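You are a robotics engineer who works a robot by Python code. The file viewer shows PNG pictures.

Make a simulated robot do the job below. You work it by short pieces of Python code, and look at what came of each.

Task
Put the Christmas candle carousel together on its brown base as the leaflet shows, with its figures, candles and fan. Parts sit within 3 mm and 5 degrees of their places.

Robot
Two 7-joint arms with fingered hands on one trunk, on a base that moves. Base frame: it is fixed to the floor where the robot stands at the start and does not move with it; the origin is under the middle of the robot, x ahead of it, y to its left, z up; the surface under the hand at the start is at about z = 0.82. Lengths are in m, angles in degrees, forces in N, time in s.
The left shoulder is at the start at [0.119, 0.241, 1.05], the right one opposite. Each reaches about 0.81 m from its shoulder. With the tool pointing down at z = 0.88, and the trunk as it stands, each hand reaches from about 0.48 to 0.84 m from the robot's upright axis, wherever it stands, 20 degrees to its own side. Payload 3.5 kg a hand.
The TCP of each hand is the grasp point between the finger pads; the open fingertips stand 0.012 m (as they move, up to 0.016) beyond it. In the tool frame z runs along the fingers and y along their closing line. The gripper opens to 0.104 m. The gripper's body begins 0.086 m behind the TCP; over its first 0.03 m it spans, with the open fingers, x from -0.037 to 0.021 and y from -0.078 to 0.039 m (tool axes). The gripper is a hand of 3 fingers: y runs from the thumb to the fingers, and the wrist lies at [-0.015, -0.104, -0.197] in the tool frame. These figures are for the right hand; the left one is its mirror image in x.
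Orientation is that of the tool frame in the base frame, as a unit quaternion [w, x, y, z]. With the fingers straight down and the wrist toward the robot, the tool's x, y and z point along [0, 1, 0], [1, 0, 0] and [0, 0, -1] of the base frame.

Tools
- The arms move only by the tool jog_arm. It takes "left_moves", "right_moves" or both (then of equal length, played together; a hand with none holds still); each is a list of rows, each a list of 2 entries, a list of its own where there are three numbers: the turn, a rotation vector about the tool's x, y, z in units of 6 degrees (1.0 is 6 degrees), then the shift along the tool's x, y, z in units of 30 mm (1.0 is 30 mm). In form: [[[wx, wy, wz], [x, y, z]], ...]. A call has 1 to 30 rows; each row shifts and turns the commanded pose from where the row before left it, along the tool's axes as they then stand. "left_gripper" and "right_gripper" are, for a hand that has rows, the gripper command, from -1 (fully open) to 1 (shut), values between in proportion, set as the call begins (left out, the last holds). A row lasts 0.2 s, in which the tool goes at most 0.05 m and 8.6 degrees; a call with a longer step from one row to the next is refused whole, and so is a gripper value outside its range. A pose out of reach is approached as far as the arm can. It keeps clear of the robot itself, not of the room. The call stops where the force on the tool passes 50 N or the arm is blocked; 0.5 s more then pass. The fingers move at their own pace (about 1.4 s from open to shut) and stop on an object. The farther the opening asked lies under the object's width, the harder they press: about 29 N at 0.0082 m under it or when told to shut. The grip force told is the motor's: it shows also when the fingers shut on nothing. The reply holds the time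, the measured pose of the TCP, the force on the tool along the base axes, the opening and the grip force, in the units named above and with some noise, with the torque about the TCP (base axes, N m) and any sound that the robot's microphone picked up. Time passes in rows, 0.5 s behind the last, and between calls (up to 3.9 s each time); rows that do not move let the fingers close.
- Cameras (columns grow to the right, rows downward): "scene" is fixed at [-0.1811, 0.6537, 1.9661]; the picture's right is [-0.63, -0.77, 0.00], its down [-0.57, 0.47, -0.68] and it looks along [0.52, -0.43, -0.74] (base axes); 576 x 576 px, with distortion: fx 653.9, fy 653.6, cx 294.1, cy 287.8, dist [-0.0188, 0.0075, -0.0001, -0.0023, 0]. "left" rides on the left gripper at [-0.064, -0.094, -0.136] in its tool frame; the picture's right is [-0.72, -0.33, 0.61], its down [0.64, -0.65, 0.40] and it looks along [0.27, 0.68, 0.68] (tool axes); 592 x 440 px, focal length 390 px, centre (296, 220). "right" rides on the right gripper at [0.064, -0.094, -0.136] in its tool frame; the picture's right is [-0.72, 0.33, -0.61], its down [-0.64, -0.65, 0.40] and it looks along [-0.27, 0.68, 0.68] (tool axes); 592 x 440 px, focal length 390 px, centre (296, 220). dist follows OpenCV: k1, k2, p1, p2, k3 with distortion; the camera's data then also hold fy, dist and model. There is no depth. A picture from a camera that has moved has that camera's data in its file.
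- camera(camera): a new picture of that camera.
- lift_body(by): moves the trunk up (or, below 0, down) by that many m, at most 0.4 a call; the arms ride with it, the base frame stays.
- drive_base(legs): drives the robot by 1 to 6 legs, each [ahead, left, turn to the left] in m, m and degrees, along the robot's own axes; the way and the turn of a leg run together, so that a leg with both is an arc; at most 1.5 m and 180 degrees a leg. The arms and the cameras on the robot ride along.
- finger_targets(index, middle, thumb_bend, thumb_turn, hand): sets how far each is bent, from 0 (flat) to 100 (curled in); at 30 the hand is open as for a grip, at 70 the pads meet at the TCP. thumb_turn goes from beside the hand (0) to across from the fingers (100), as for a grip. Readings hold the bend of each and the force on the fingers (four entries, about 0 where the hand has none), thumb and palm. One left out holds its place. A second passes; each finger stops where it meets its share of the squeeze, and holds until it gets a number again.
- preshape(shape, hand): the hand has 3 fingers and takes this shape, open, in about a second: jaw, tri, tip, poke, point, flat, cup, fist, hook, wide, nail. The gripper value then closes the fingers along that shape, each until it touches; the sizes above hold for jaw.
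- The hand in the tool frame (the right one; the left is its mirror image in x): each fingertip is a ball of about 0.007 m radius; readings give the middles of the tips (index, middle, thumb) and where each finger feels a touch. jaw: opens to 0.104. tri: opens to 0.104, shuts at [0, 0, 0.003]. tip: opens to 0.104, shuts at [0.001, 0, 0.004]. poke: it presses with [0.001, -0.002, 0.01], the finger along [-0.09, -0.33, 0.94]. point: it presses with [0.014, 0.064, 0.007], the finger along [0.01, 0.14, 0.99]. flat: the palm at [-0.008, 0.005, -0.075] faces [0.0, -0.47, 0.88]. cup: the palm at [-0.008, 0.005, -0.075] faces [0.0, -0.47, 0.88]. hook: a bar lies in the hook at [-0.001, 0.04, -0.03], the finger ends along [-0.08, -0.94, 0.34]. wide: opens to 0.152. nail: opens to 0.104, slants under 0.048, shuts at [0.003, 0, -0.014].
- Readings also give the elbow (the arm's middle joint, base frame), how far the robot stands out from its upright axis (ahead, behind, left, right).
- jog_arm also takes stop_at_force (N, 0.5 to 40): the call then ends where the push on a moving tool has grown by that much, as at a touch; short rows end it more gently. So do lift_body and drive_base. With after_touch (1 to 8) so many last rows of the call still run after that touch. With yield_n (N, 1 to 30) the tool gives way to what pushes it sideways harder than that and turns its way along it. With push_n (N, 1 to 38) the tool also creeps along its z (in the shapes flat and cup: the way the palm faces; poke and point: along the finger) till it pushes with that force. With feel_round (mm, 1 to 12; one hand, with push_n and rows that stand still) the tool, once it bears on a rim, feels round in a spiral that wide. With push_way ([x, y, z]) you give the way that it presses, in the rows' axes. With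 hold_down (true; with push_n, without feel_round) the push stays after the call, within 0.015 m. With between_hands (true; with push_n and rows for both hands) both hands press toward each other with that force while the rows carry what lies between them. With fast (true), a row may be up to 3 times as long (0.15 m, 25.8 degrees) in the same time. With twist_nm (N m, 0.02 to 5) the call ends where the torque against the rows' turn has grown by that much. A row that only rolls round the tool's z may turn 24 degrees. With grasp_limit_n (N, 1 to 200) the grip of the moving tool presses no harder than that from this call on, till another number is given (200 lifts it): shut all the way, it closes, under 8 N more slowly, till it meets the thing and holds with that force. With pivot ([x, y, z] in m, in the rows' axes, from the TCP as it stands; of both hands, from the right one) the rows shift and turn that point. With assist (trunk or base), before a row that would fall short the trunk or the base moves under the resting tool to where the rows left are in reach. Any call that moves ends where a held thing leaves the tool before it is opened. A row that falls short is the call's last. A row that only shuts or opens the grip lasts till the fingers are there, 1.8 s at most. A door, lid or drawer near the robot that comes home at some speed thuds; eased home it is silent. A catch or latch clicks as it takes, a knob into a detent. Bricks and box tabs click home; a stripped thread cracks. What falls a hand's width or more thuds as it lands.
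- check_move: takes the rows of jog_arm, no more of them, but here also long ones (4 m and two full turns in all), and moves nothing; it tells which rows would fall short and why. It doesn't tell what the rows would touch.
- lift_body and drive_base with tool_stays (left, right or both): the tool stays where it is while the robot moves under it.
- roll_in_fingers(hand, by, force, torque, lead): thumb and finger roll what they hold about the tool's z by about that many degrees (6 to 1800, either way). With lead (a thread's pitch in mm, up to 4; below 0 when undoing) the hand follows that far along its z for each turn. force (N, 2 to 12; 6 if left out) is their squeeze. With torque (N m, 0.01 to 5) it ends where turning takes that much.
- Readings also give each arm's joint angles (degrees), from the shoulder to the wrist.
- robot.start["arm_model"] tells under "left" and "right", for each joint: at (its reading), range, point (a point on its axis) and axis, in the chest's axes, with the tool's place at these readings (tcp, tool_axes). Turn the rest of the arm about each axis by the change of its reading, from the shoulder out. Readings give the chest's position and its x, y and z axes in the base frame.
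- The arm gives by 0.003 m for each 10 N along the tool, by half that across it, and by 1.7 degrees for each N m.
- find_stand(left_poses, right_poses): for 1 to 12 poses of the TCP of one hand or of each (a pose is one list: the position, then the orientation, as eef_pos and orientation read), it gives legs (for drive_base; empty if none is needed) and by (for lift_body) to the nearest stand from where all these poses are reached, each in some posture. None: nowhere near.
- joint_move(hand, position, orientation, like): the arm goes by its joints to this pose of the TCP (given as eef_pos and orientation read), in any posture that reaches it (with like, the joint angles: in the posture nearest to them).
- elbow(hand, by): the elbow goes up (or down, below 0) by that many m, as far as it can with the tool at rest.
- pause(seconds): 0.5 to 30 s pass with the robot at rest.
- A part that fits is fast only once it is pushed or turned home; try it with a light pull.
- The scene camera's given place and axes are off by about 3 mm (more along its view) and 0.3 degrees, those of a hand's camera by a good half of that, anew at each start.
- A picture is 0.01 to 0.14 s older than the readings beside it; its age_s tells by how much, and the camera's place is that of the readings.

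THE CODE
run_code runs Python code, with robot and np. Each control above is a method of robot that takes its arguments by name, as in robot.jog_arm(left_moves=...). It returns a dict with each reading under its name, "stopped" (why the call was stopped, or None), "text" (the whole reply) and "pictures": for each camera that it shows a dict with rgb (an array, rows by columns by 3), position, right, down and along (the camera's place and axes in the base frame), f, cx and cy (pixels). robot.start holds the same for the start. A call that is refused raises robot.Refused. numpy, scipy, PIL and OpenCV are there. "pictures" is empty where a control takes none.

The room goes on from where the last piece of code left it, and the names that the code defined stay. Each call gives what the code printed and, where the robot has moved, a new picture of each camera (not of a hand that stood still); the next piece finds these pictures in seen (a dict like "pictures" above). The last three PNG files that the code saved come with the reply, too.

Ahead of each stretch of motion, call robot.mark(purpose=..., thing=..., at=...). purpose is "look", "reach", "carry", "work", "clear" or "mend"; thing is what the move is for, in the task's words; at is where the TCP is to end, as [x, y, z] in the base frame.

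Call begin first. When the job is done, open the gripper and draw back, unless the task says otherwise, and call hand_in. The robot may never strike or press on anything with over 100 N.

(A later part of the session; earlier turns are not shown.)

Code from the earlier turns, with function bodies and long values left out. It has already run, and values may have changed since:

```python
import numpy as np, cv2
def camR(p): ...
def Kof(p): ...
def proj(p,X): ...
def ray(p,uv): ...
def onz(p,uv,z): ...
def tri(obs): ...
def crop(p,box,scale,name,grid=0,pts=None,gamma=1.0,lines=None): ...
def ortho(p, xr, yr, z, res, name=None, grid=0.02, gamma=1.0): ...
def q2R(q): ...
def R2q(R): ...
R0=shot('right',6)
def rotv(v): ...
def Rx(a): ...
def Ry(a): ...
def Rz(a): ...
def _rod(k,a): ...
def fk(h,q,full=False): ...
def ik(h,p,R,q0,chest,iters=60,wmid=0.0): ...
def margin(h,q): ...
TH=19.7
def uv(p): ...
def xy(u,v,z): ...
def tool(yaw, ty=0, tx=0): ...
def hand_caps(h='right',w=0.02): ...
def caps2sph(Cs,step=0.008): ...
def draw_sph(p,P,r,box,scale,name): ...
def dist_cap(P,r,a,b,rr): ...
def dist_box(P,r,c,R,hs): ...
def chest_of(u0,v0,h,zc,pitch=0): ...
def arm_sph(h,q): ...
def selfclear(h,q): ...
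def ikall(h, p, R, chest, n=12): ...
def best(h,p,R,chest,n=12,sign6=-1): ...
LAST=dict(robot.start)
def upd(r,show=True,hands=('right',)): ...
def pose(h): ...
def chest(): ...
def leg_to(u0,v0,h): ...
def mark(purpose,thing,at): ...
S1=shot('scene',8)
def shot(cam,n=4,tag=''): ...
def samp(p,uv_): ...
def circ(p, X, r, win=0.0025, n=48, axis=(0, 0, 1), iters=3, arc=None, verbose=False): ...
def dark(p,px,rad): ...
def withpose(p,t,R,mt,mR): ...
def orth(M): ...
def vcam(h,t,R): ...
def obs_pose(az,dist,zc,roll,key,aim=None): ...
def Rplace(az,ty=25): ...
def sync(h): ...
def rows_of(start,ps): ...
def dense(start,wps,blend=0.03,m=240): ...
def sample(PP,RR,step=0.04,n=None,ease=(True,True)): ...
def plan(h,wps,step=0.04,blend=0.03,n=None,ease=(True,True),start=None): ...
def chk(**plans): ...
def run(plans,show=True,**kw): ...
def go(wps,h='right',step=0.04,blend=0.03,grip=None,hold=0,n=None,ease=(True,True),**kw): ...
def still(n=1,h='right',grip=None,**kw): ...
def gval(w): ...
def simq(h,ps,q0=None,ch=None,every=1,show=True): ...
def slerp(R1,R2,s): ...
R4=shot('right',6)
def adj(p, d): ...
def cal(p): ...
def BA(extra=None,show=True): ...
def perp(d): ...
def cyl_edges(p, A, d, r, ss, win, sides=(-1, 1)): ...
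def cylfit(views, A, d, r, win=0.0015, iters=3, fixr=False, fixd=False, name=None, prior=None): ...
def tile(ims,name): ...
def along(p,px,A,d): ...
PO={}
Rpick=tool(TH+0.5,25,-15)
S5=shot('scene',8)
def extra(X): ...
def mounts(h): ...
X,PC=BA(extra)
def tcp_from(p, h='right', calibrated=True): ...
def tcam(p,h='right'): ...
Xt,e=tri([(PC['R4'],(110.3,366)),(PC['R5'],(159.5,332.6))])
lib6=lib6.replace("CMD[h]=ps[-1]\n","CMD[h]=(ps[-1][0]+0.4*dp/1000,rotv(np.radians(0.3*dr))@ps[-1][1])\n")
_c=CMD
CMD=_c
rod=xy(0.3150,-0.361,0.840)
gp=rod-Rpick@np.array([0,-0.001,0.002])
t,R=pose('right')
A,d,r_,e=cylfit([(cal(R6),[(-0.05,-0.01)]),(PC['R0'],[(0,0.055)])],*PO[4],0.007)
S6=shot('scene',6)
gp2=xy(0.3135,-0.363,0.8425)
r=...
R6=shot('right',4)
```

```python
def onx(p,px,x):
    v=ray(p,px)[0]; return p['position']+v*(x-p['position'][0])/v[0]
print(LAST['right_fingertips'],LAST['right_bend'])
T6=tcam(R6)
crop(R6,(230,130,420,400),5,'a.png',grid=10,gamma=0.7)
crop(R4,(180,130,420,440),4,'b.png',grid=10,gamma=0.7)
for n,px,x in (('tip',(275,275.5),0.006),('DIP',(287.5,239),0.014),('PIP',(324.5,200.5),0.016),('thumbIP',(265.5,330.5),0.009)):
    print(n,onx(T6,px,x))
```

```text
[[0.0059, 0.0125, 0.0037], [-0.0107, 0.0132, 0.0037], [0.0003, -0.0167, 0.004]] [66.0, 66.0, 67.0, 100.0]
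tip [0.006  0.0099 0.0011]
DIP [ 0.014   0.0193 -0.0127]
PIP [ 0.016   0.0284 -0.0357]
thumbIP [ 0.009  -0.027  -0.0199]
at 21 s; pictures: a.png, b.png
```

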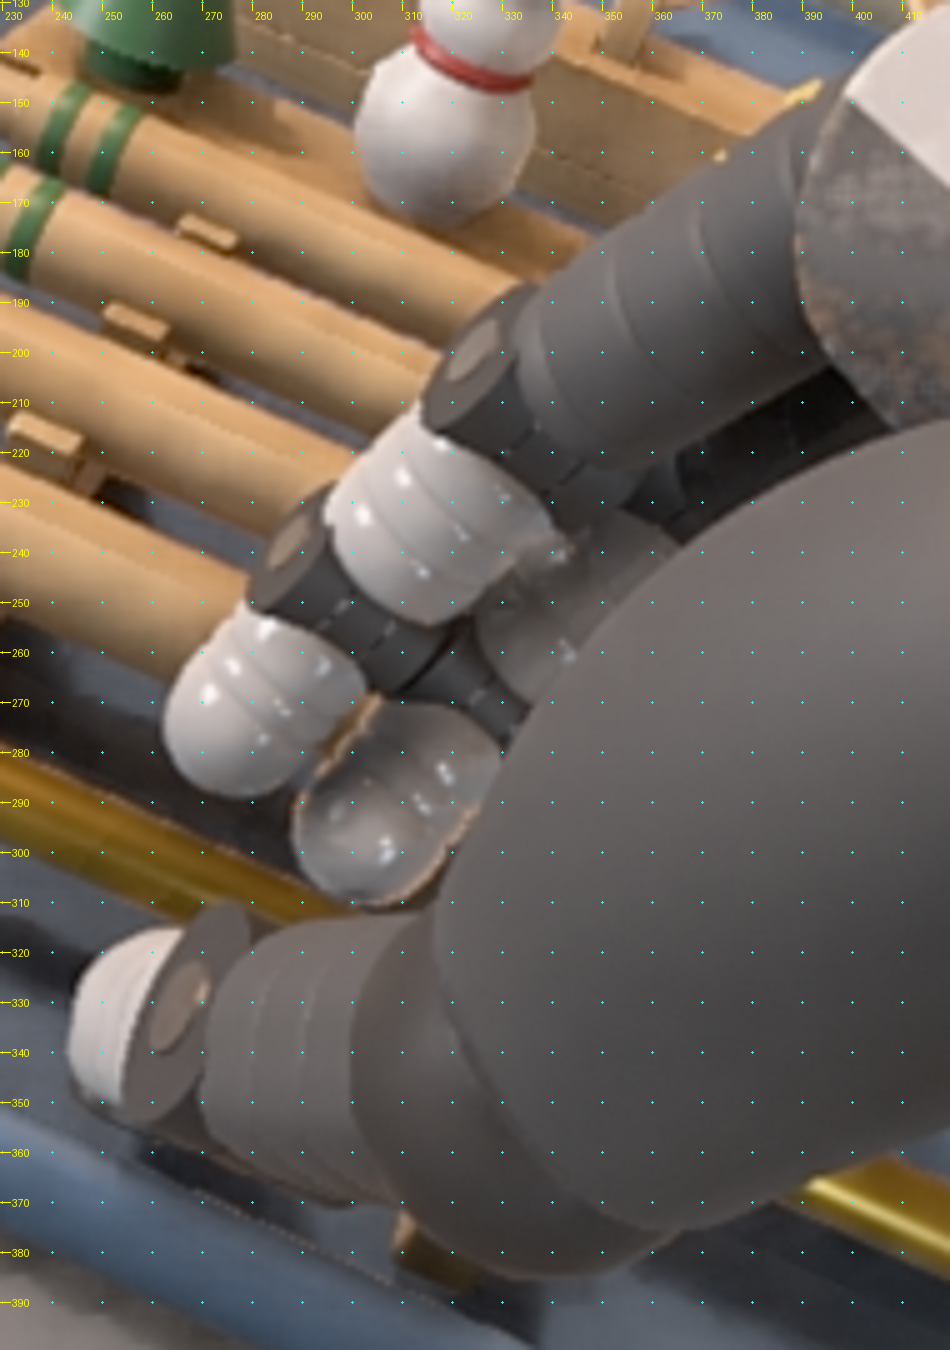

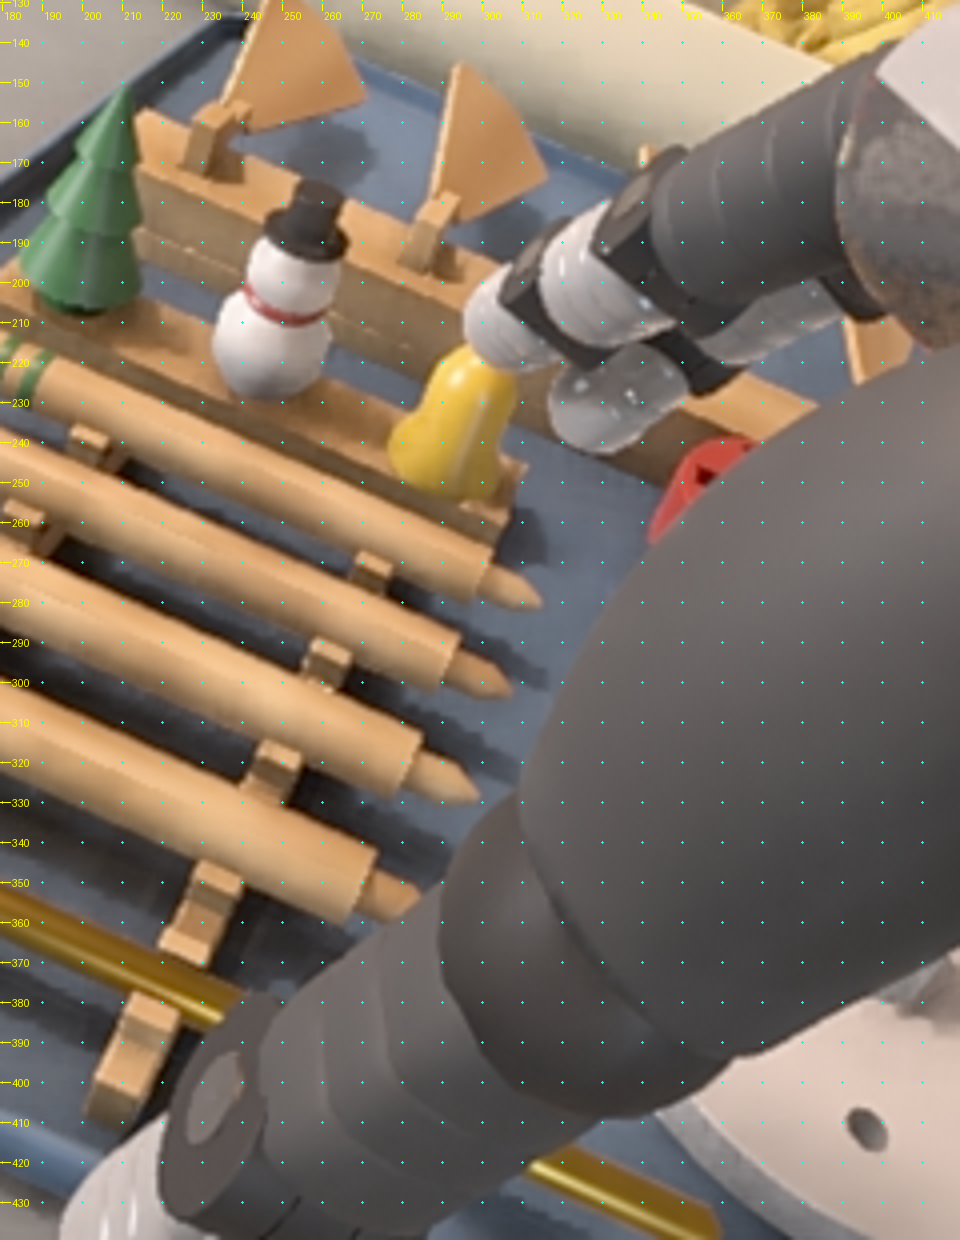

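```python
def uzline(obs,dv=-0.008):
    # intersection in (u,z) of rays onto a line along V
    A=[];b=[]
    for p,px in obs:
        v=uv(ray(p,px)[0]); c=uv(p['position']); n=np.array([v[2],-v[0]]); n/=np.linalg.norm(n); A.append(n); b.append(n@c[[0,2]])
    return np.linalg.lstsq(np.array(A),np.array(b),rcond=None)[0]
crop(R0,(0,380,200,440),7,'a.png',grid=10,gamma=0.6)
crop(R6,(10,220,260,420),5,'b.png',grid=10,gamma=0.7)
print('disc bottom',[ (z,circ(PC['R4'],xy(0.3938,-0.5186,z),0.06,arc=(150,200))[:3]) for z in (0.825,)])
lines=[proj(PC['R4'],[xy(0.3938+0.0598*np.cos(a),-0.5186+0.0598*np.sin(a),z) for a in np.radians(np.arange(100,330,5))]) for z in (0.835,0.825)]
crop(PC['R4'],(320,330,500,440),7,'c.png',lines=lines)
```

```text
disc bottom [(0.825, (array([ 0.5571, -0.3578,  0.825 ]), np.float64(0.07192902641817757), np.float64(0.18717673688700698)))]
at 21 s; pictures: a.png, b.png, c.png
```

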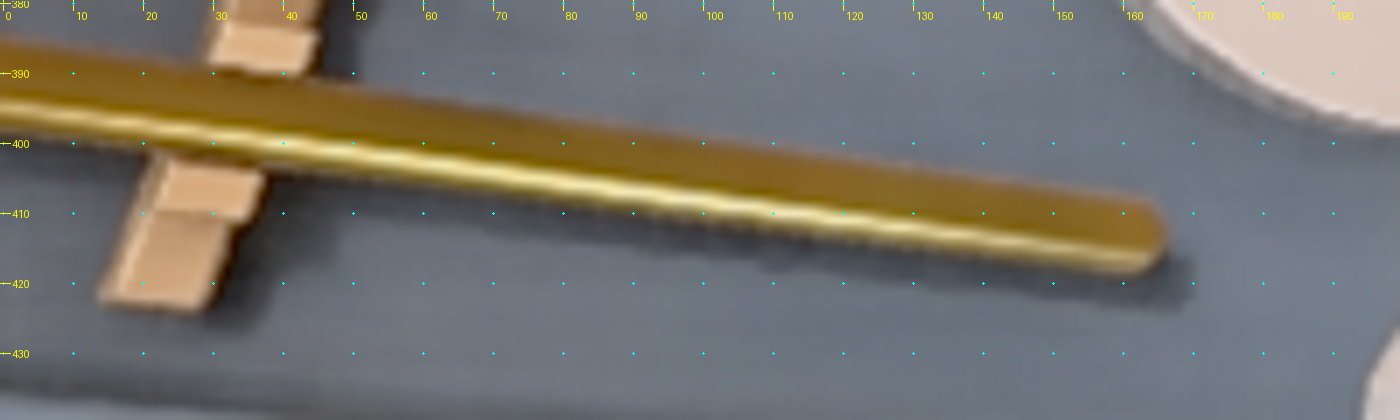

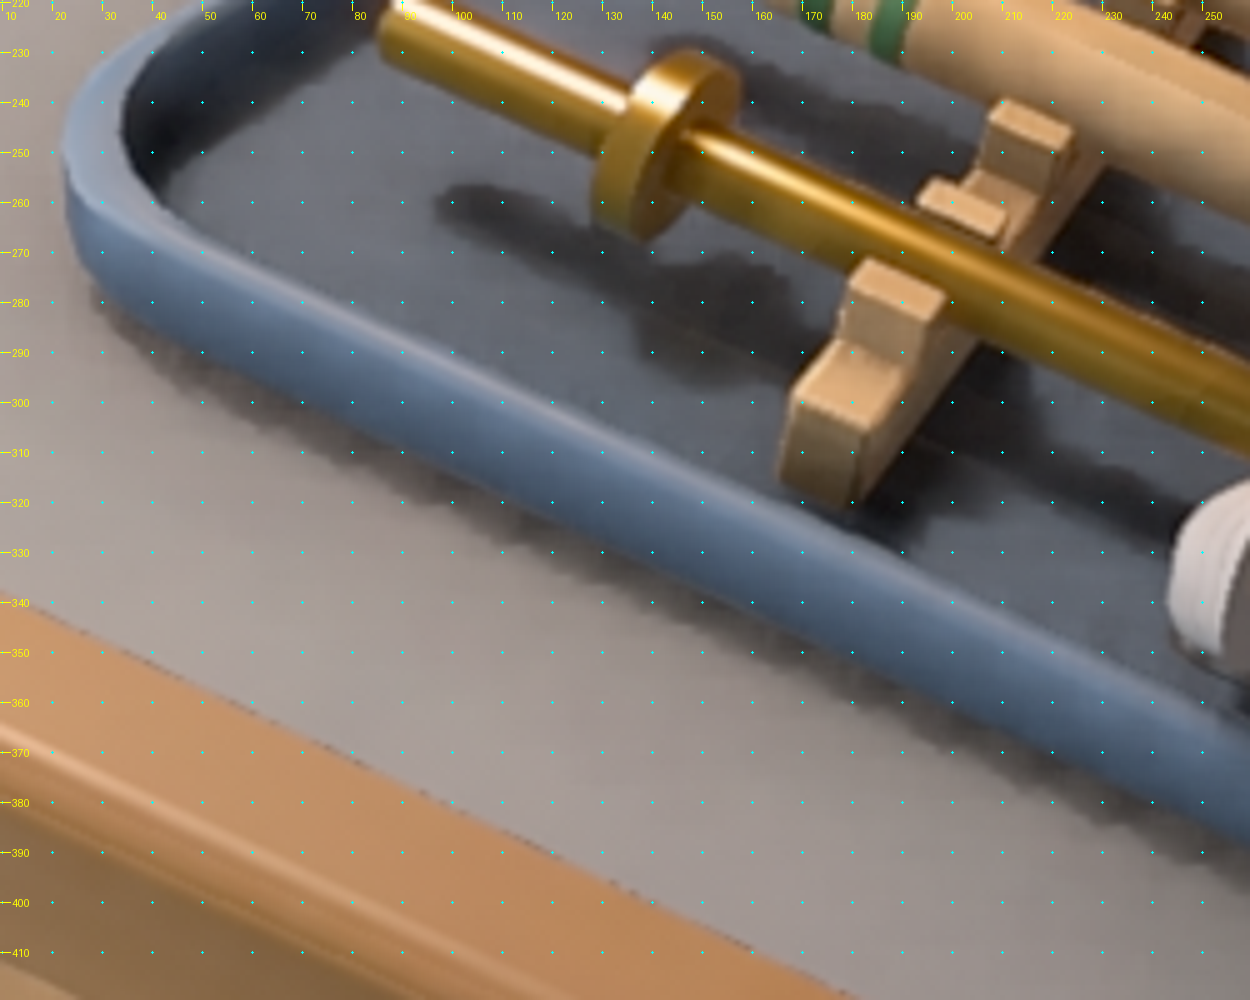

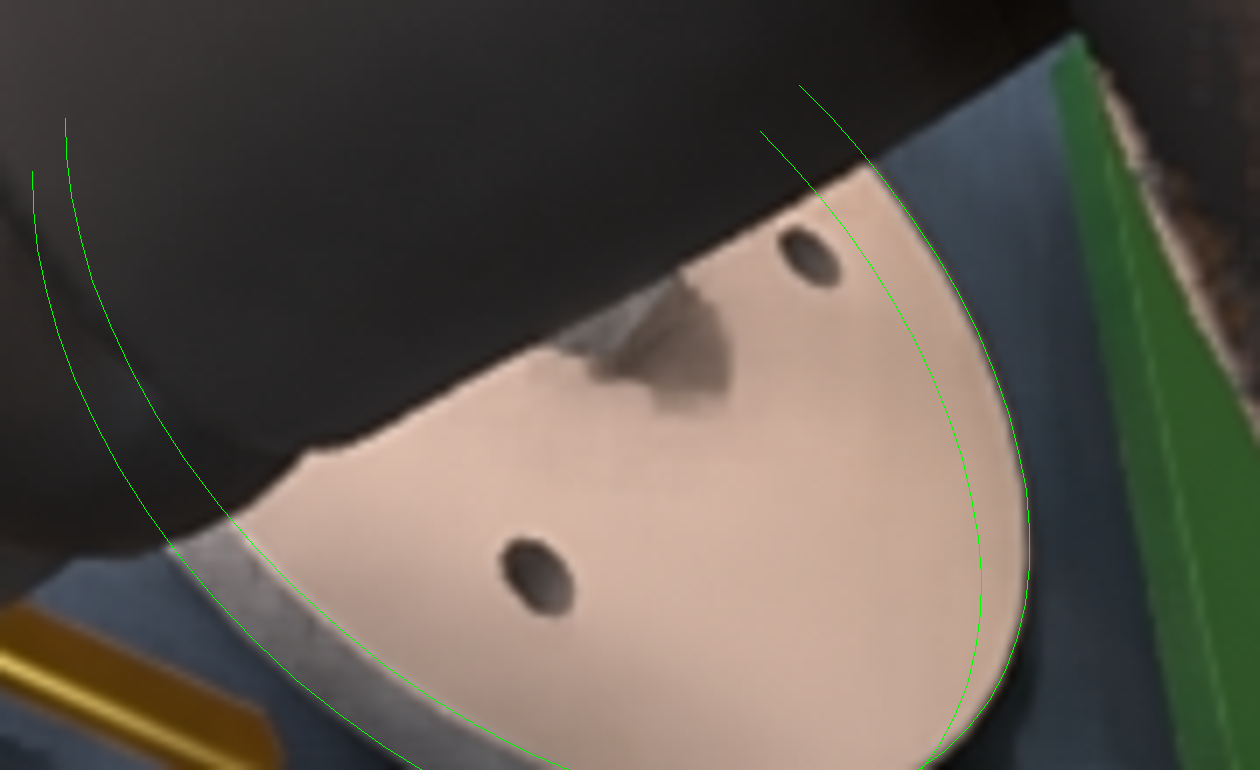

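```python
rim=uzline([(PC['R0'],(50,438.5)),(cal(R6),(140,314))]); print('rim',rim)
def fing(yf,yt,sig=45,sigt=30,rD=0.0085):
    out={}
    for n,x in (('i',0.006),('m',-0.011)):
        t=np.array([x,yf,0.0038]); D=t+0.018*np.array([0.03*np.sign(x),np.sin(np.radians(sig)),-np.cos(np.radians(sig))]); Pp=D+0.025*np.array([0.05*np.sign(x),np.sin(np.radians(sig-22)),-np.cos(np.radians(sig-22))])
        out[n]=(np.vstack([np.linspace(t,D,8),np.linspace(D,Pp,8)]),np.r_[np.linspace(0.0072,rD,8),np.linspace(rD,0.0095,8)])
    t=np.array([0,yt,0.0035]); D=t+0.026*np.array([0,-np.sin(np.radians(sigt)),-np.cos(np.radians(sigt))]); Pp=D+0.03*np.array([0,-0.1,-0.99])
    out['t']=(np.vstack([np.linspace(t,D,8),np.linspace(D,Pp,8)]),np.r_[np.linspace(0.0072,0.009,8),np.linspace(0.009,0.011,8)])
    return out
def lineclr(F,t,R,u,z,r): return {k:round(1000*dist_cap(P@R.T+t,rr,xy(u+0.0008,-0.46,z),xy(u-0.0008,-0.26,z),r).min(),1) for k,(P,rr) in F.items()}
for sig in (30,40,50,60):
    print(sig,lineclr(fing(0.0145,-0.0168,sig),xy(0.3145,-0.3646,0.8495),Rpick,0.3455,0.8443,0.007),lineclr(fing(0.0128,-0.0167,sig),xy(0.3145,-0.3648,0.8498),Rpick,0.3455,0.8443,0.007))
for ty in (10,15,25):
  for tx in (-20,-28,-35):
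    R=tool(TH+0.5,ty,tx); F=fing(0.0125,-0.0155,50); t=xy(0.315,-0.362,0.840)-R@np.array([0,-0.0005,0.003])
    print(ty,tx,'post',lineclr(F,t,R,0.3455,0.8443,0.007),'rod',lineclr(F,t,R,0.315,0.840,0.0036),'rim',lineclr(F,t,R,rim[0],rim[1]-0.002,0.002)['t'],'floor',{k:round(1000*((P@R.T+t)[:,2]-rr).min()-825,1) for k,(P,rr) in F.items()}, round(best('right',t,R,chest())[0]))
```

```text
rim [0.2917 0.8264]
30 {'i': np.float64(4.4), 'm': np.float64(0.0), 't': np.float64(32.3)} {'i': np.float64(5.9), 'm': np.float64(1.5), 't': np.float64(32.2)}
40 {'i': np.float64(4.3), 'm': np.float64(-1.0), 't': np.float64(32.3)} {'i': np.float64(5.7), 'm': np.float64(0.3), 't': np.float64(32.2)}
50 {'i': np.float64(3.7), 'm': np.float64(-2.4), 't': np.float64(32.3)} {'i': np.float64(4.9), 'm': np.float64(-1.3), 't': np.float64(32.2)}
60 {'i': np.float64(2.7), 'm': np.float64(-4.1), 't': np.float64(32.3)} {'i': np.float64(3.6), 'm': np.float64(-3.3), 't': np.float64(32.2)}
10 -20 post {'i': np.float64(1.2), 'm': np.float64(-1.3), 't': np.float64(31.3)} rod {'i': np.float64(2.2), 'm': np.float64(2.5), 't': np.float64(4.2)} rim 4.5 floor {'i': np.float64(12.5), 'm': np.float64(9.7), 't': np.float64(2.2)} 10
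10 -28 post {'i': np.float64(3.9), 'm': np.float64(1.4), 't': np.float64(30.9)} rod {'i': np.float64(2.2), 'm': np.float64(2.5), 't': np.float64(4.2)} rim 2.9 floor {'i': np.float64(14.1), 'm': np.float64(11.5), 't': np.float64(0.3)} 10
10 -35 post {'i': np.float64(5.8), 'm': np.float64(3.3), 't': np.float64(30.4)} rod {'i': np.float64(2.2), 'm': np.float64(2.5), 't': np.float64(4.2)} rim 1.0 floor {'i': np.float64(15.5), 'm': np.float64(13.0), 't': np.float64(-1.2)} 11
15 -20 post {'i': np.float64(1.6), 'm': np.float64(-2.2), 't': np.float64(31.3)} rod {'i': np.float64(2.2), 'm': np.float64(2.7), 't': np.float64(4.2)} rim 4.5 floor {'i': np.float64(13.0), 'm': np.float64(8.8), 't': np.float64(2.2)} 13
15 -28 post {'i': np.float64(4.3), 'm': np.float64(0.5), 't': np.float64(30.9)} rod {'i': np.float64(2.2), 'm': np.float64(2.7), 't': np.float64(4.2)} rim 2.8 floor {'i': np.float64(14.6), 'm': np.float64(10.7), 't': np.float64(0.3)} 11
15 -35 post {'i': np.float64(6.2), 'm': np.float64(2.5), 't': np.float64(30.4)} rod {'i': np.float64(2.2), 'm': np.float64(2.7), 't': np.float64(4.2)} rim 0.9 floor {'i': np.float64(15.9), 'm': np.float64(12.3), 't': np.float64(-1.2)} 13
25 -20 post {'i': np.float64(2.1), 'm': np.float64(-4.2), 't': np.float64(31.3)} rod {'i': np.float64(2.3), 'm': np.float64(3.3), 't': np.float64(4.2)} rim 4.4 floor {'i': np.float64(13.9), 'm': np.float64(7.2), 't': np.float64(2.2)} 19
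25 -28 post {'i': np.float64(4.9), 'm': np.float64(-1.3), 't': np.float64(30.9)} rod {'i': np.float64(2.3), 'm': np.float64(3.3), 't': np.float64(4.2)} rim 2.6 floor {'i': np.float64(15.5), 'm': np.float64(9.2), 't': np.float64(0.4)} 15
25 -35 post {'i': np.float64(7.0), 'm': np.float64(0.8), 't': np.float64(30.4)} rod {'i': np.float64(2.3), 'm': np.float64(3.3), 't': np.float64(4.2)} rim 0.7 floor {'i': np.float64(16.7), 'm': np.float64(10.9), 't': np.float64(-1.2)} 14
at 21 s; pictures: none, as the robot has not moved
```

```python
Rpick=tool(TH+0.5,20,-25); F=fing(0.0125,-0.0155,42)
gp=xy(0.315,-0.362,0.840)-Rpick@np.array([0,0.0005,0.003]); print(uv(gp))
ps=plan('right',[(xy(0.3135,-0.364,0.849),slerp(CMD['right'][1],Rpick,0.7)),(gp,Rpick)],n=7,blend=0.01)
for t,R in ps: print(uv(t),lineclr(F,t,R,0.3455,0.8443,0.007)['m'],list(lineclr(F,t,R,0.315,0.840,0.0036).values()))
r=run({'right':ps},stop_at_force=4)
print(LAST['right_finger forces'],LAST.get('right_touch') if 'right_touch' in r else None)
if not r['stopped']:
    r=still(1,grip=1.0); print(LAST['right_fingertips'],LAST['right_finger forces'],LAST['right_bend'],LAST.get('right_touch'))
R6=shot('right',4); crop(R6,(60,180,500,440),3,'a.png')
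```

```text
[ 0.3134 -0.363   0.8423]
[ 0.3144 -0.3647  0.8497] 0.5 [np.float64(6.1), np.float64(3.8), np.float64(4.1)]
[ 0.3142 -0.3645  0.8495] 1.0 [np.float64(5.9), np.float64(3.8), np.float64(4.0)]
[ 0.3139 -0.3643  0.8493] 1.7 [np.float64(5.8), np.float64(3.8), np.float64(3.9)]
[ 0.3136 -0.3641  0.849 ] 2.3 [np.float64(5.6), np.float64(3.7), np.float64(3.9)]
[ 0.3135 -0.3637  0.8466] 1.8 [np.float64(3.8), np.float64(2.9), np.float64(4.0)]
[ 0.3134 -0.3632  0.8438] 1.1 [np.float64(2.0), np.float64(2.2), np.float64(4.7)]
[ 0.3134 -0.363   0.8423] 0.7 [np.float64(1.3), np.float64(2.0), np.float64(5.2)]
t=22.5 stopped=None
  right uv [ 0.3109 -0.3642  0.8421] F [0.0, -0.8, 2.7] M [-0.02, 0.03, 0.01] w 0.0128 gf 0.0 q [-41.4, -5.0, 64.2, 113.7, 102.7, -56.0, -57.7]
  >> right joints allow a turn about the tool's z of: [30.0, -160.0]
   right n 7 meas-cmd mm [-2.4 -1.2 -0.2] deg [-0.25  0.09  0.05]
[0.3, 0.0, 0.1, 0.0, 2.9, 0.1] [None, None, [-0.0008, -0.022, -0.0026]]
t=24.2 stopped=stopped in row 1 (right hand): the held thing left the tool; the commanded pose is now the measured one
  right uv [ 0.3113 -0.3631  0.8398] F [0.1, 0.5, 0.5] M [0.05, 0.01, 0.01] w 0.0009 gf 28.5 q [-41.3, -5.0, 64.2, 113.5, 102.7, -56.1, -57.9]
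  >> right joints allow a turn about the tool's z of: [30.0, -160.0] | stopped in row 1 (right hand): the held thing left the tool; the commanded pose is now the measured one
   right n 1 meas-cmd mm [-1.1  0.4 -2.4] deg [-0.14  0.08 -0.12]
   (resync)
[[0.0058, 0.0063, 0.0033], [-0.0106, 0.0027, 0.0004], [-0.0005, 0.0041, -0.002]] [0.6, 0.1, 0.0, 0.1, 0.0, 0.0] [71.0, 72.0, 76.0, 100.0] [[0.0085, 0.0087, -0.0128], None, None]
at 24 s; pictures: scene, right, a.png
```

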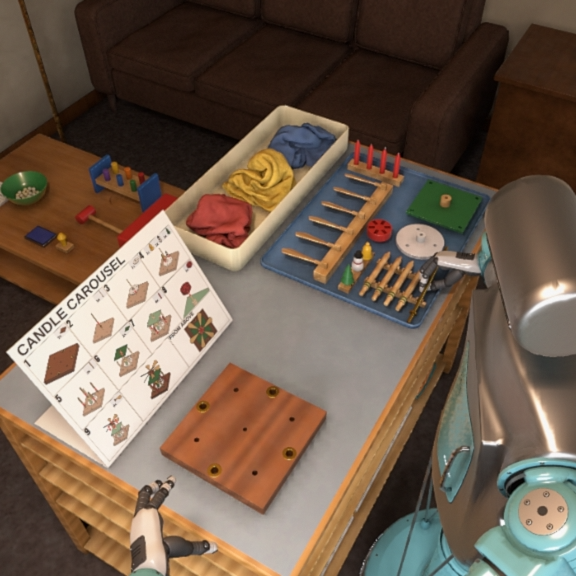

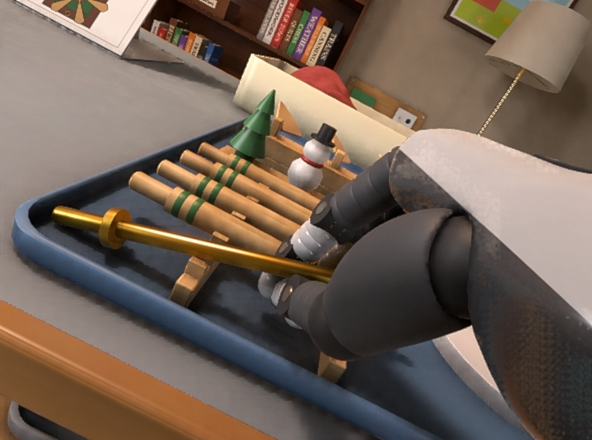

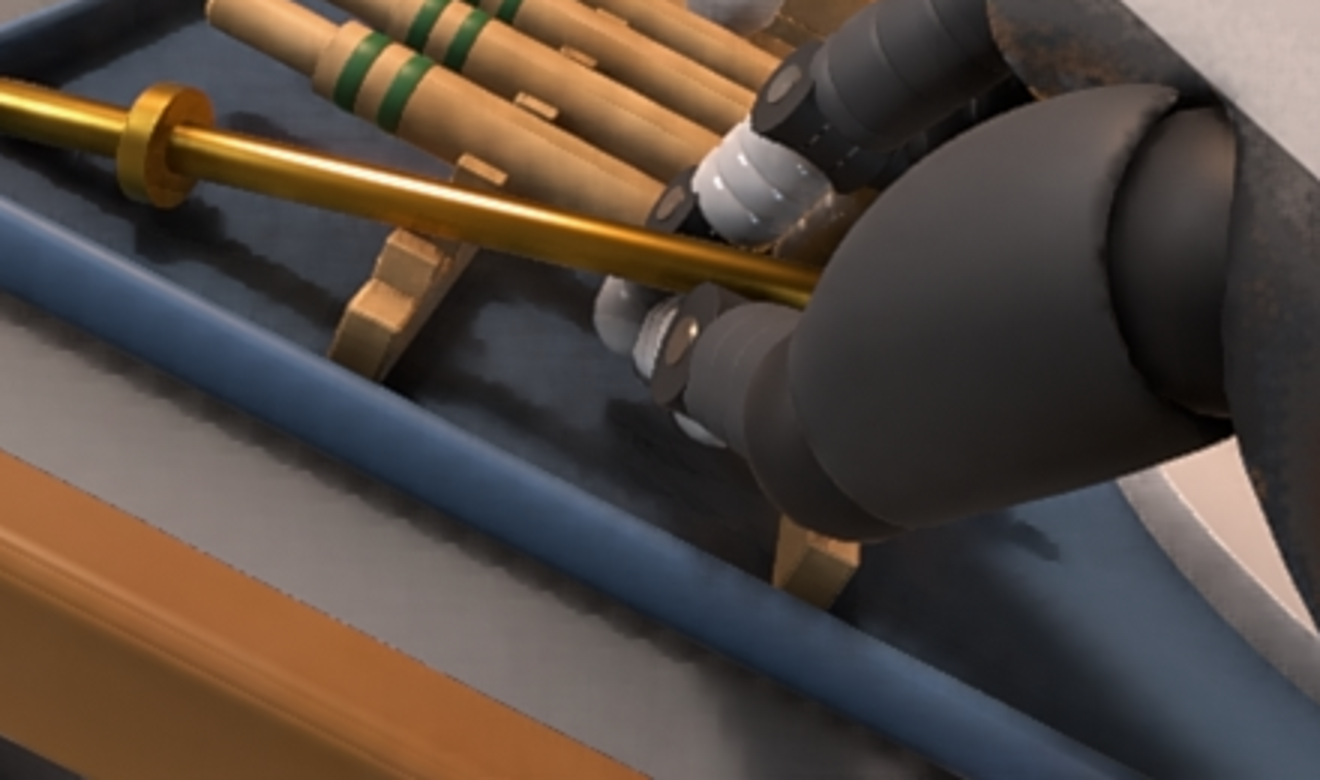

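```python
print(r['text'])
S7=shot('scene',8); 
tile([crop(S5,(385,235,475,335),7,None,gamma=0.8,grid=10),crop(S7,(385,235,475,335),7,None,gamma=0.8,grid=10)],'a.png')
crop(R6,(0,150,592,440),2.6,'b.png',grid=20,gamma=0.8)
for k in ('disc_hA','disc_hB','disc_hC','roof_h'):
    p0=proj(cal(S5),X[k])[0]; a=dark(S1,p0,3); b=dark(S7,a+[1,1],3.3); print(k,(uv(onz(cal(S7),b,X[k][2]))-uv(onz(cal(S7),a,X[k][2])))*1000)
```

```text
clock: 24.2
left_eef_pos: [0.2431, 0.5085, 0.9908]
left_orientation: [0.364, 0.681, 0.605, -0.194]
left_ft_force: [0.4, 0.8, 0.4]
left_mean force: [0.02, -0.02, -0.02]
left_moment: [-0.02, 0.0, -0.02]
left_gripper_width: 0.1036
left_finger_force: 0.0
left_shape: jaw
left_bend: [30.0, 30.0, 30.0, 97.0]
left_finger forces: [0.0, 0.0, 0.0, 0.1, 0.0, 0.1]
left_fingertips: [[-0.0065, 0.0582, 0.002], [0.0108, 0.0586, 0.0039], [0.0006, -0.0599, 0.0027]]
left_joint angles: [65.3, 44.6, -58.8, 64.0, 134.8, -68.2, -34.7]
left_elbow: [-0.1196, 0.5076, 1.1057]
right_eef_pos: [0.4155, -0.2369, 0.8398]
right_orientation: [-0.016, 0.52, 0.81, 0.27]
right_ft_force: [0.1, 0.5, 0.5]
right_mean force: [1.24, 0.23, 1.09]
right_moment: [0.05, 0.01, 0.01]
right_gripper_width: 0.0009
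right_finger_force: 28.5
right_shape: jaw
right_bend: [71.0, 72.0, 76.0, 100.0]
right_finger forces: [0.6, 0.1, 0.0, 0.1, 0.0, 0.0]
right_fingertips: [[0.0058, 0.0063, 0.0033], [-0.0106, 0.0027, 0.0004], [-0.0005, 0.0041, -0.002]]
right_touch: [[0.0085, 0.0087, -0.0128], -, -]
right_joint angles: [-41.3, -5.0, 64.2, 113.5, 102.7, -56.1, -57.9]
right_elbow: [0.0254, -0.2756, 1.0036]
right joints allow a turn about the tool's z of: [30.0, -160.0]
trunk travel left (down, up): [-0.312, 0.442]
robot x, y, heading: [-0.0205, 0.0051, 42.8]
stands out: [0.618, 0.24, 0.507, 0.533]
chest position: [0.0071, 0.0347, 1.2176]
chest axes: [[0.7307, 0.6724, -0.1179], [-0.6771, 0.7359, 0.0001], [0.0868, 0.0798, 0.993]]
stopped in row 1 (right hand): the held thing left the tool; the commanded pose is now the measured one
disc_hA [-2.4162  0.3958  0.    ]
disc_hB [-2.0777 -0.7249  0.    ]
disc_hC [-1.957  -0.2389  0.    ]
roof_h [ 0.5091 -0.0868  0.    ]
at 24 s; pictures: a.png, b.png
```

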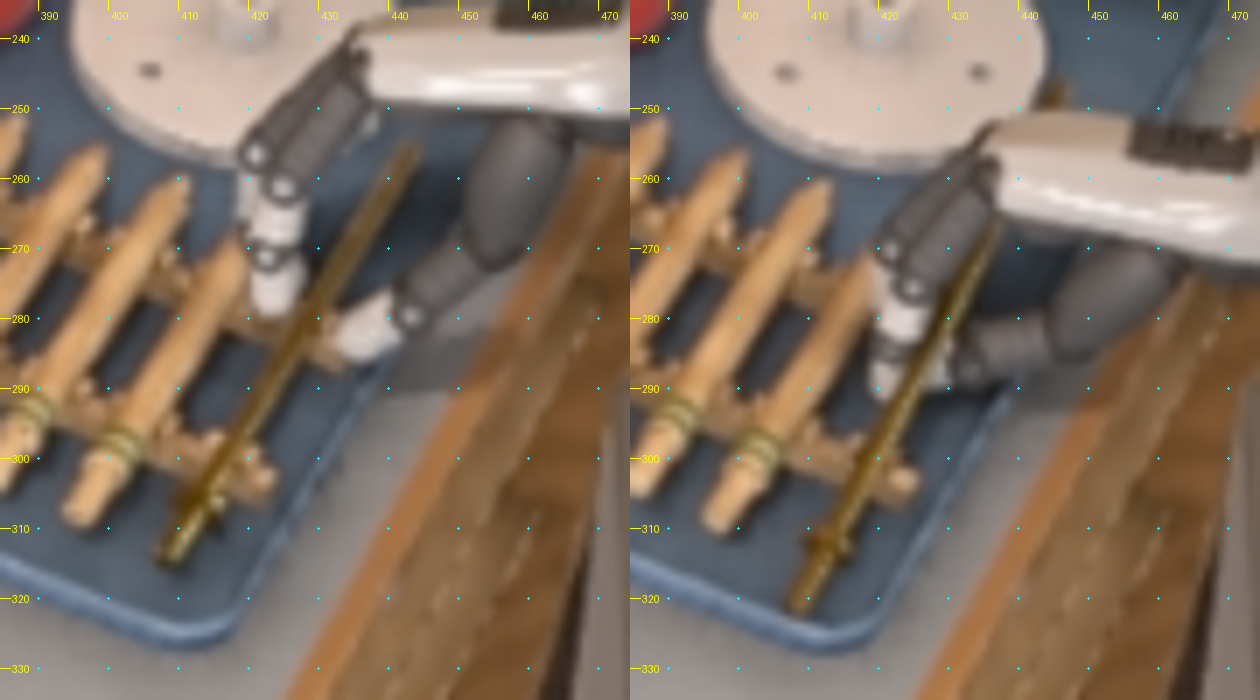

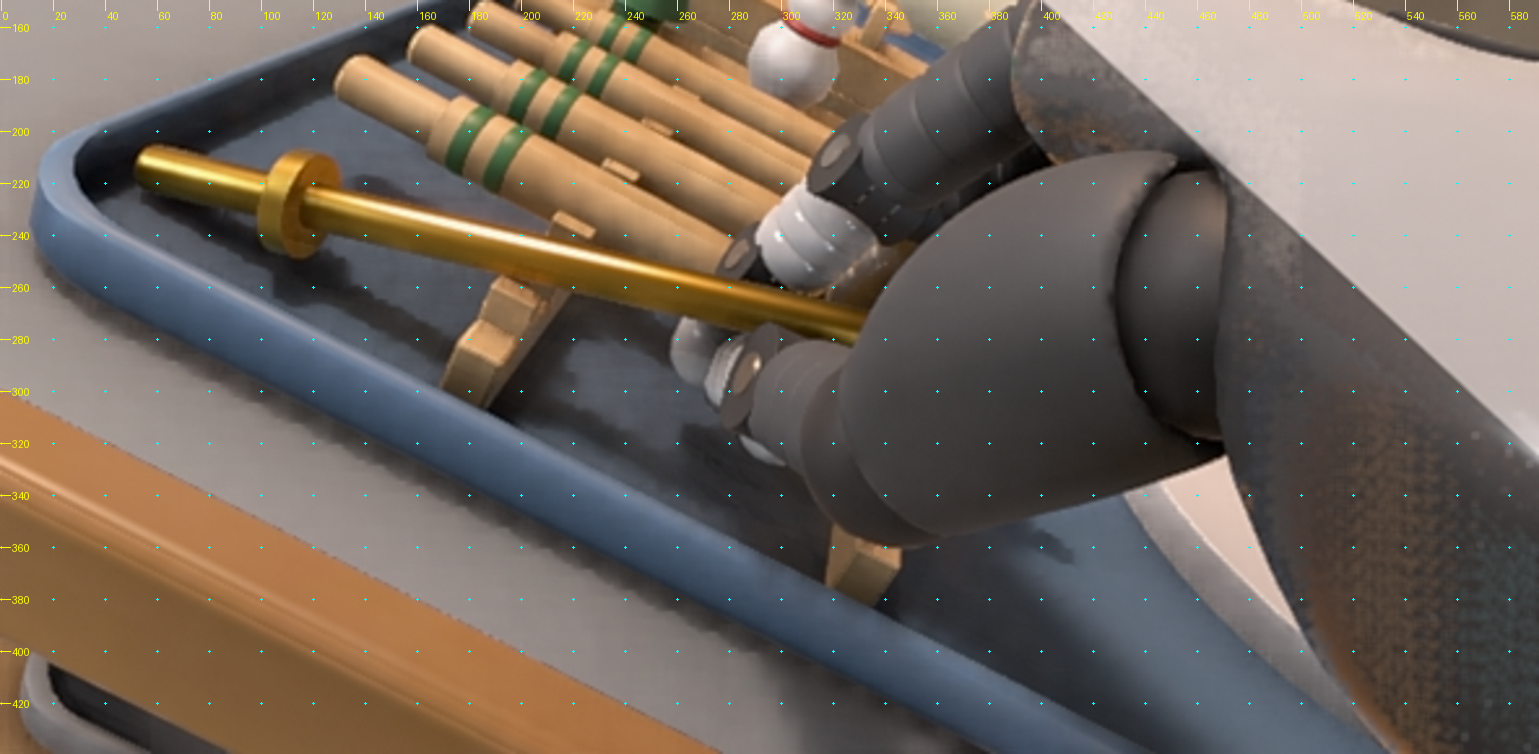

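```python
c6=cal(R6); s7=cal(S7)
B,e=tri([(s7,(408.6,321.3)),(c6,(54.5,213.5))]); print(uv(B),e)
Cc,e=tri([(s7,(413,312.3)),(c6,(114.5,228))]); print(uv(Cc),e)
# plane of rod in right camera
v1,v2=ray(c6,[(54.5,213.5),(330,275.5)]); n=np.cross(v1,v2); n/=np.linalg.norm(n)
for px in ((446,246.3),(430,280),(420,298)):
    v=ray(s7,px)[0]; P_=s7['position']+v*((c6['position']-s7['position'])@n)/(v@n); print(px,uv(P_),np.linalg.norm(P_-B))
t,R=pose('right'); print(uv(np.array(LAST['right_fingertips'])@R.T+t), uv(R@np.array([0.0085,0.0087,-0.0128])+t))
crop(S7,(395,235,465,330),12,'a.png',gamma=0.7,grid=10)
crop(R6,(130,200,360,340),6,'b.png',gamma=0.7,grid=10)
```

```text
[ 0.3055 -0.2607  0.8312] [array([0.2, 0.4]), array([ 2.6, -1.1])]
[ 0.3072 -0.286   0.837 ] [array([0. , 0.1]), array([ 0.7, -0.3])]
(446, 246.3) [ 0.3111 -0.4691  0.8914] 0.21697427254196666
(430, 280) [ 0.3072 -0.3736  0.8642] 0.11760492871045528
(420, 298) [ 0.3085 -0.3244  0.8483] 0.06599557511210728
[[ 0.3175 -0.3565  0.8414]
 [ 0.3155 -0.3729  0.8373]
 [ 0.3143 -0.3642  0.8431]] [ 0.3129 -0.3594  0.857 ]
at 24 s; pictures: a.png, b.png
```

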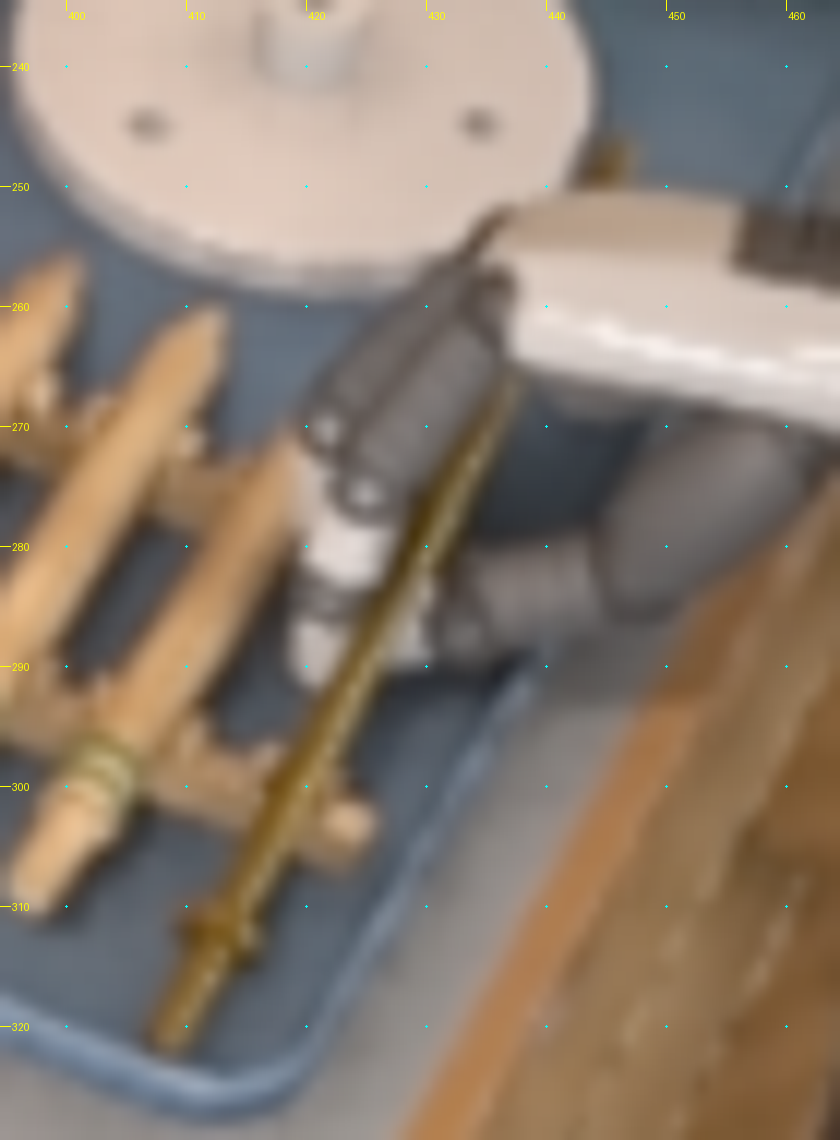

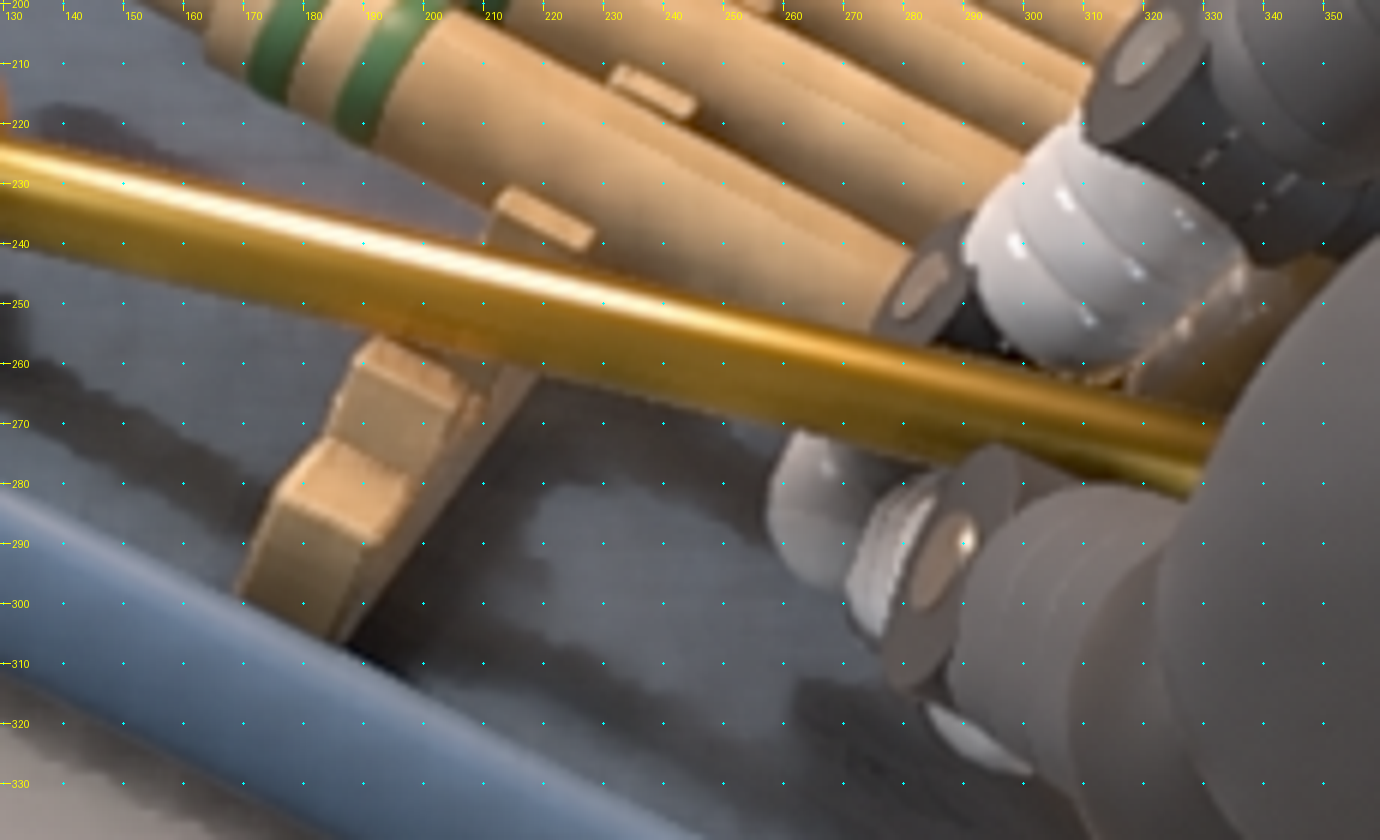

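```python
def shift(pa,pb,c,hw):
    a=pa['rgb'].astype(np.float32).mean(2); b=pb['rgb'].astype(np.float32).mean(2); x,y=int(c[0]),int(c[1])
    W=np.array([[1,0,x-hw],[0,1,y-hw]],np.float32)
    _,W=cv2.findTransformECC(a[y-hw:y+hw+1,x-hw:x+hw+1].copy(),b,W,cv2.MOTION_TRANSLATION,(3,100,1e-6),None,1)
    return W[:,2]-[x-hw,y-hw]
def trayshift(Sa,Sb,pts):
    for n,c,hw,z in pts:
        try:
            d=shift(Sa,Sb,c,hw); a=uv(onz(cal(Sa),c,z)); b=uv(onz(cal(Sa),np.array(c)+d,z)); print(n,a[:2].round(3),((b-a)*1000)[:2].round(1))
        except Exception as e: print(n,'fail')
TP=[('posts',(378,292),11,0.844),('tree',(346,278),10,0.85),('hub',(378,228),12,0.86),('disc',(418,238),16,0.835),('cand',(376,160),14,0.87),('roof',(444,201),9,0.86),('rack',(320,270),10,0.84),('corner',(262,258),8,0.83)]
trayshift(S5,S7,TP)
for n,a,b in (('N1',(169,293.5),(196.5,261)),('P1',(196,261),(220,235.5))):
    print(n,uv(onz(PC['R5'],a,0.8425)),uv(onz(c6,b,0.8425)))
```

```text
posts [ 0.4   -0.295] [-5.2 -0.7]
tree [ 0.482 -0.291] [-4.3  1.1]
hub [ 0.49  -0.476] [-2.6  0.3]
disc [ 0.397 -0.521] [-4.6 -0.1]
cand [ 0.613 -0.715] [-1.4  1. ]
roof [ 0.387 -0.66 ] [-1.4  0.3]
rack [ 0.552 -0.291] [-3.9  0.7]
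corner [ 0.698 -0.263] [-1.5  0.3]
N1 [ 0.3078 -0.3243  0.8425] [ 0.3053 -0.3241  0.8425]
P1 [ 0.3361 -0.3239  0.8425] [ 0.3342 -0.3241  0.8425]
at 24 s; pictures: none, as the robot has not moved
```

```python
mark('mend','spindle',xy(0.311,-0.364,0.844))
Rpick=tool(TH+0.95,4,-16)
gp=xy(0.3117,-0.365,0.840)-Rpick@np.array([0,-0.0005,0.004]); print(uv(gp),best('right',gp,Rpick,chest()))
ps=plan('right',[(gp,Rpick)],n=6); chk(right=ps)
r=run({'right':ps},stop_at_force=5)
print(LAST['right_finger forces'],r.get('right_touch'))
Ra=shot('right',2)
r=upd(robot.finger_targets(index=69.5,middle=69.5,thumb_bend=69.5,hand='right')); print(LAST['right_fingertips'],LAST['right_finger forces'],LAST['right_bend'],r.get('right_touch'))
Rb=shot('right',2); Sb=shot('scene',4)
crop(Ra,(0,170,500,440),2.8,'a.png',grid=20,gamma=0.8); crop(Rb,(0,170,500,440),2.8,'b.png',grid=20,gamma=0.8); crop(Sb,(395,235,465,330),10,'c.png',gamma=0.7,grid=10)
```

```text
[ 0.3111 -0.3653  0.844 ] (np.float64(9.407460744610983), array([-48.7941,  -5.1974,  57.2818, 129.0875,  73.8004, -43.3651, -36.6834]))
check: every row is in reach | right fingertips at the last pose, as now bent (base frame): [[0.42, -0.231, 0.844], [0.423, -0.248, 0.843], [0.42, -0.239, 0.847]]
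t=25.8 stopped=None
  right uv [ 0.3112 -0.3654  0.8445] F [0.6, 0.5, -2.2] M [-0.01, -0.05, 0.01] w 0.0 gf 13.3 q [-53.9, -1.9, 53.6, 129.2, 74.1, -37.1, -34.1]
  >> right joints allow a turn about the tool's z of: [20.0, -220.0]
   right n 6 meas-cmd mm [ 0.2 -0.1  0.5] deg [-0.28 -0.05 -0.01]
[0.4, 0.1, 0.0, 0.0, 0.1, 0.0] [[0.0081, 0.0092, -0.0132], None, None]
t=27.1 stopped=None
  right uv [ 0.3112 -0.3656  0.8443] F [-0.3, -0.6, 0.2] M [0.03, 0.01, -0.01] w 0.0038 gf 2.6 q [-53.8, -1.9, 53.6, 129.1, 74.3, -37.1, -34.2]
[[0.0072, 0.0066, 0.0041], [-0.0115, 0.0087, 0.0039], [-0.0016, -0.0095, 0.0032]] [2.1, 0.0, 0.0, 0.0, 2.1, 0.0] [70.0, 69.0, 69.0, 100.0] [[0.007, 0.0031, 0.0021], None, [-0.0011, -0.0044, 0.0011]]
at 27 s; pictures: scene, right, a.png, b.png, c.png
```

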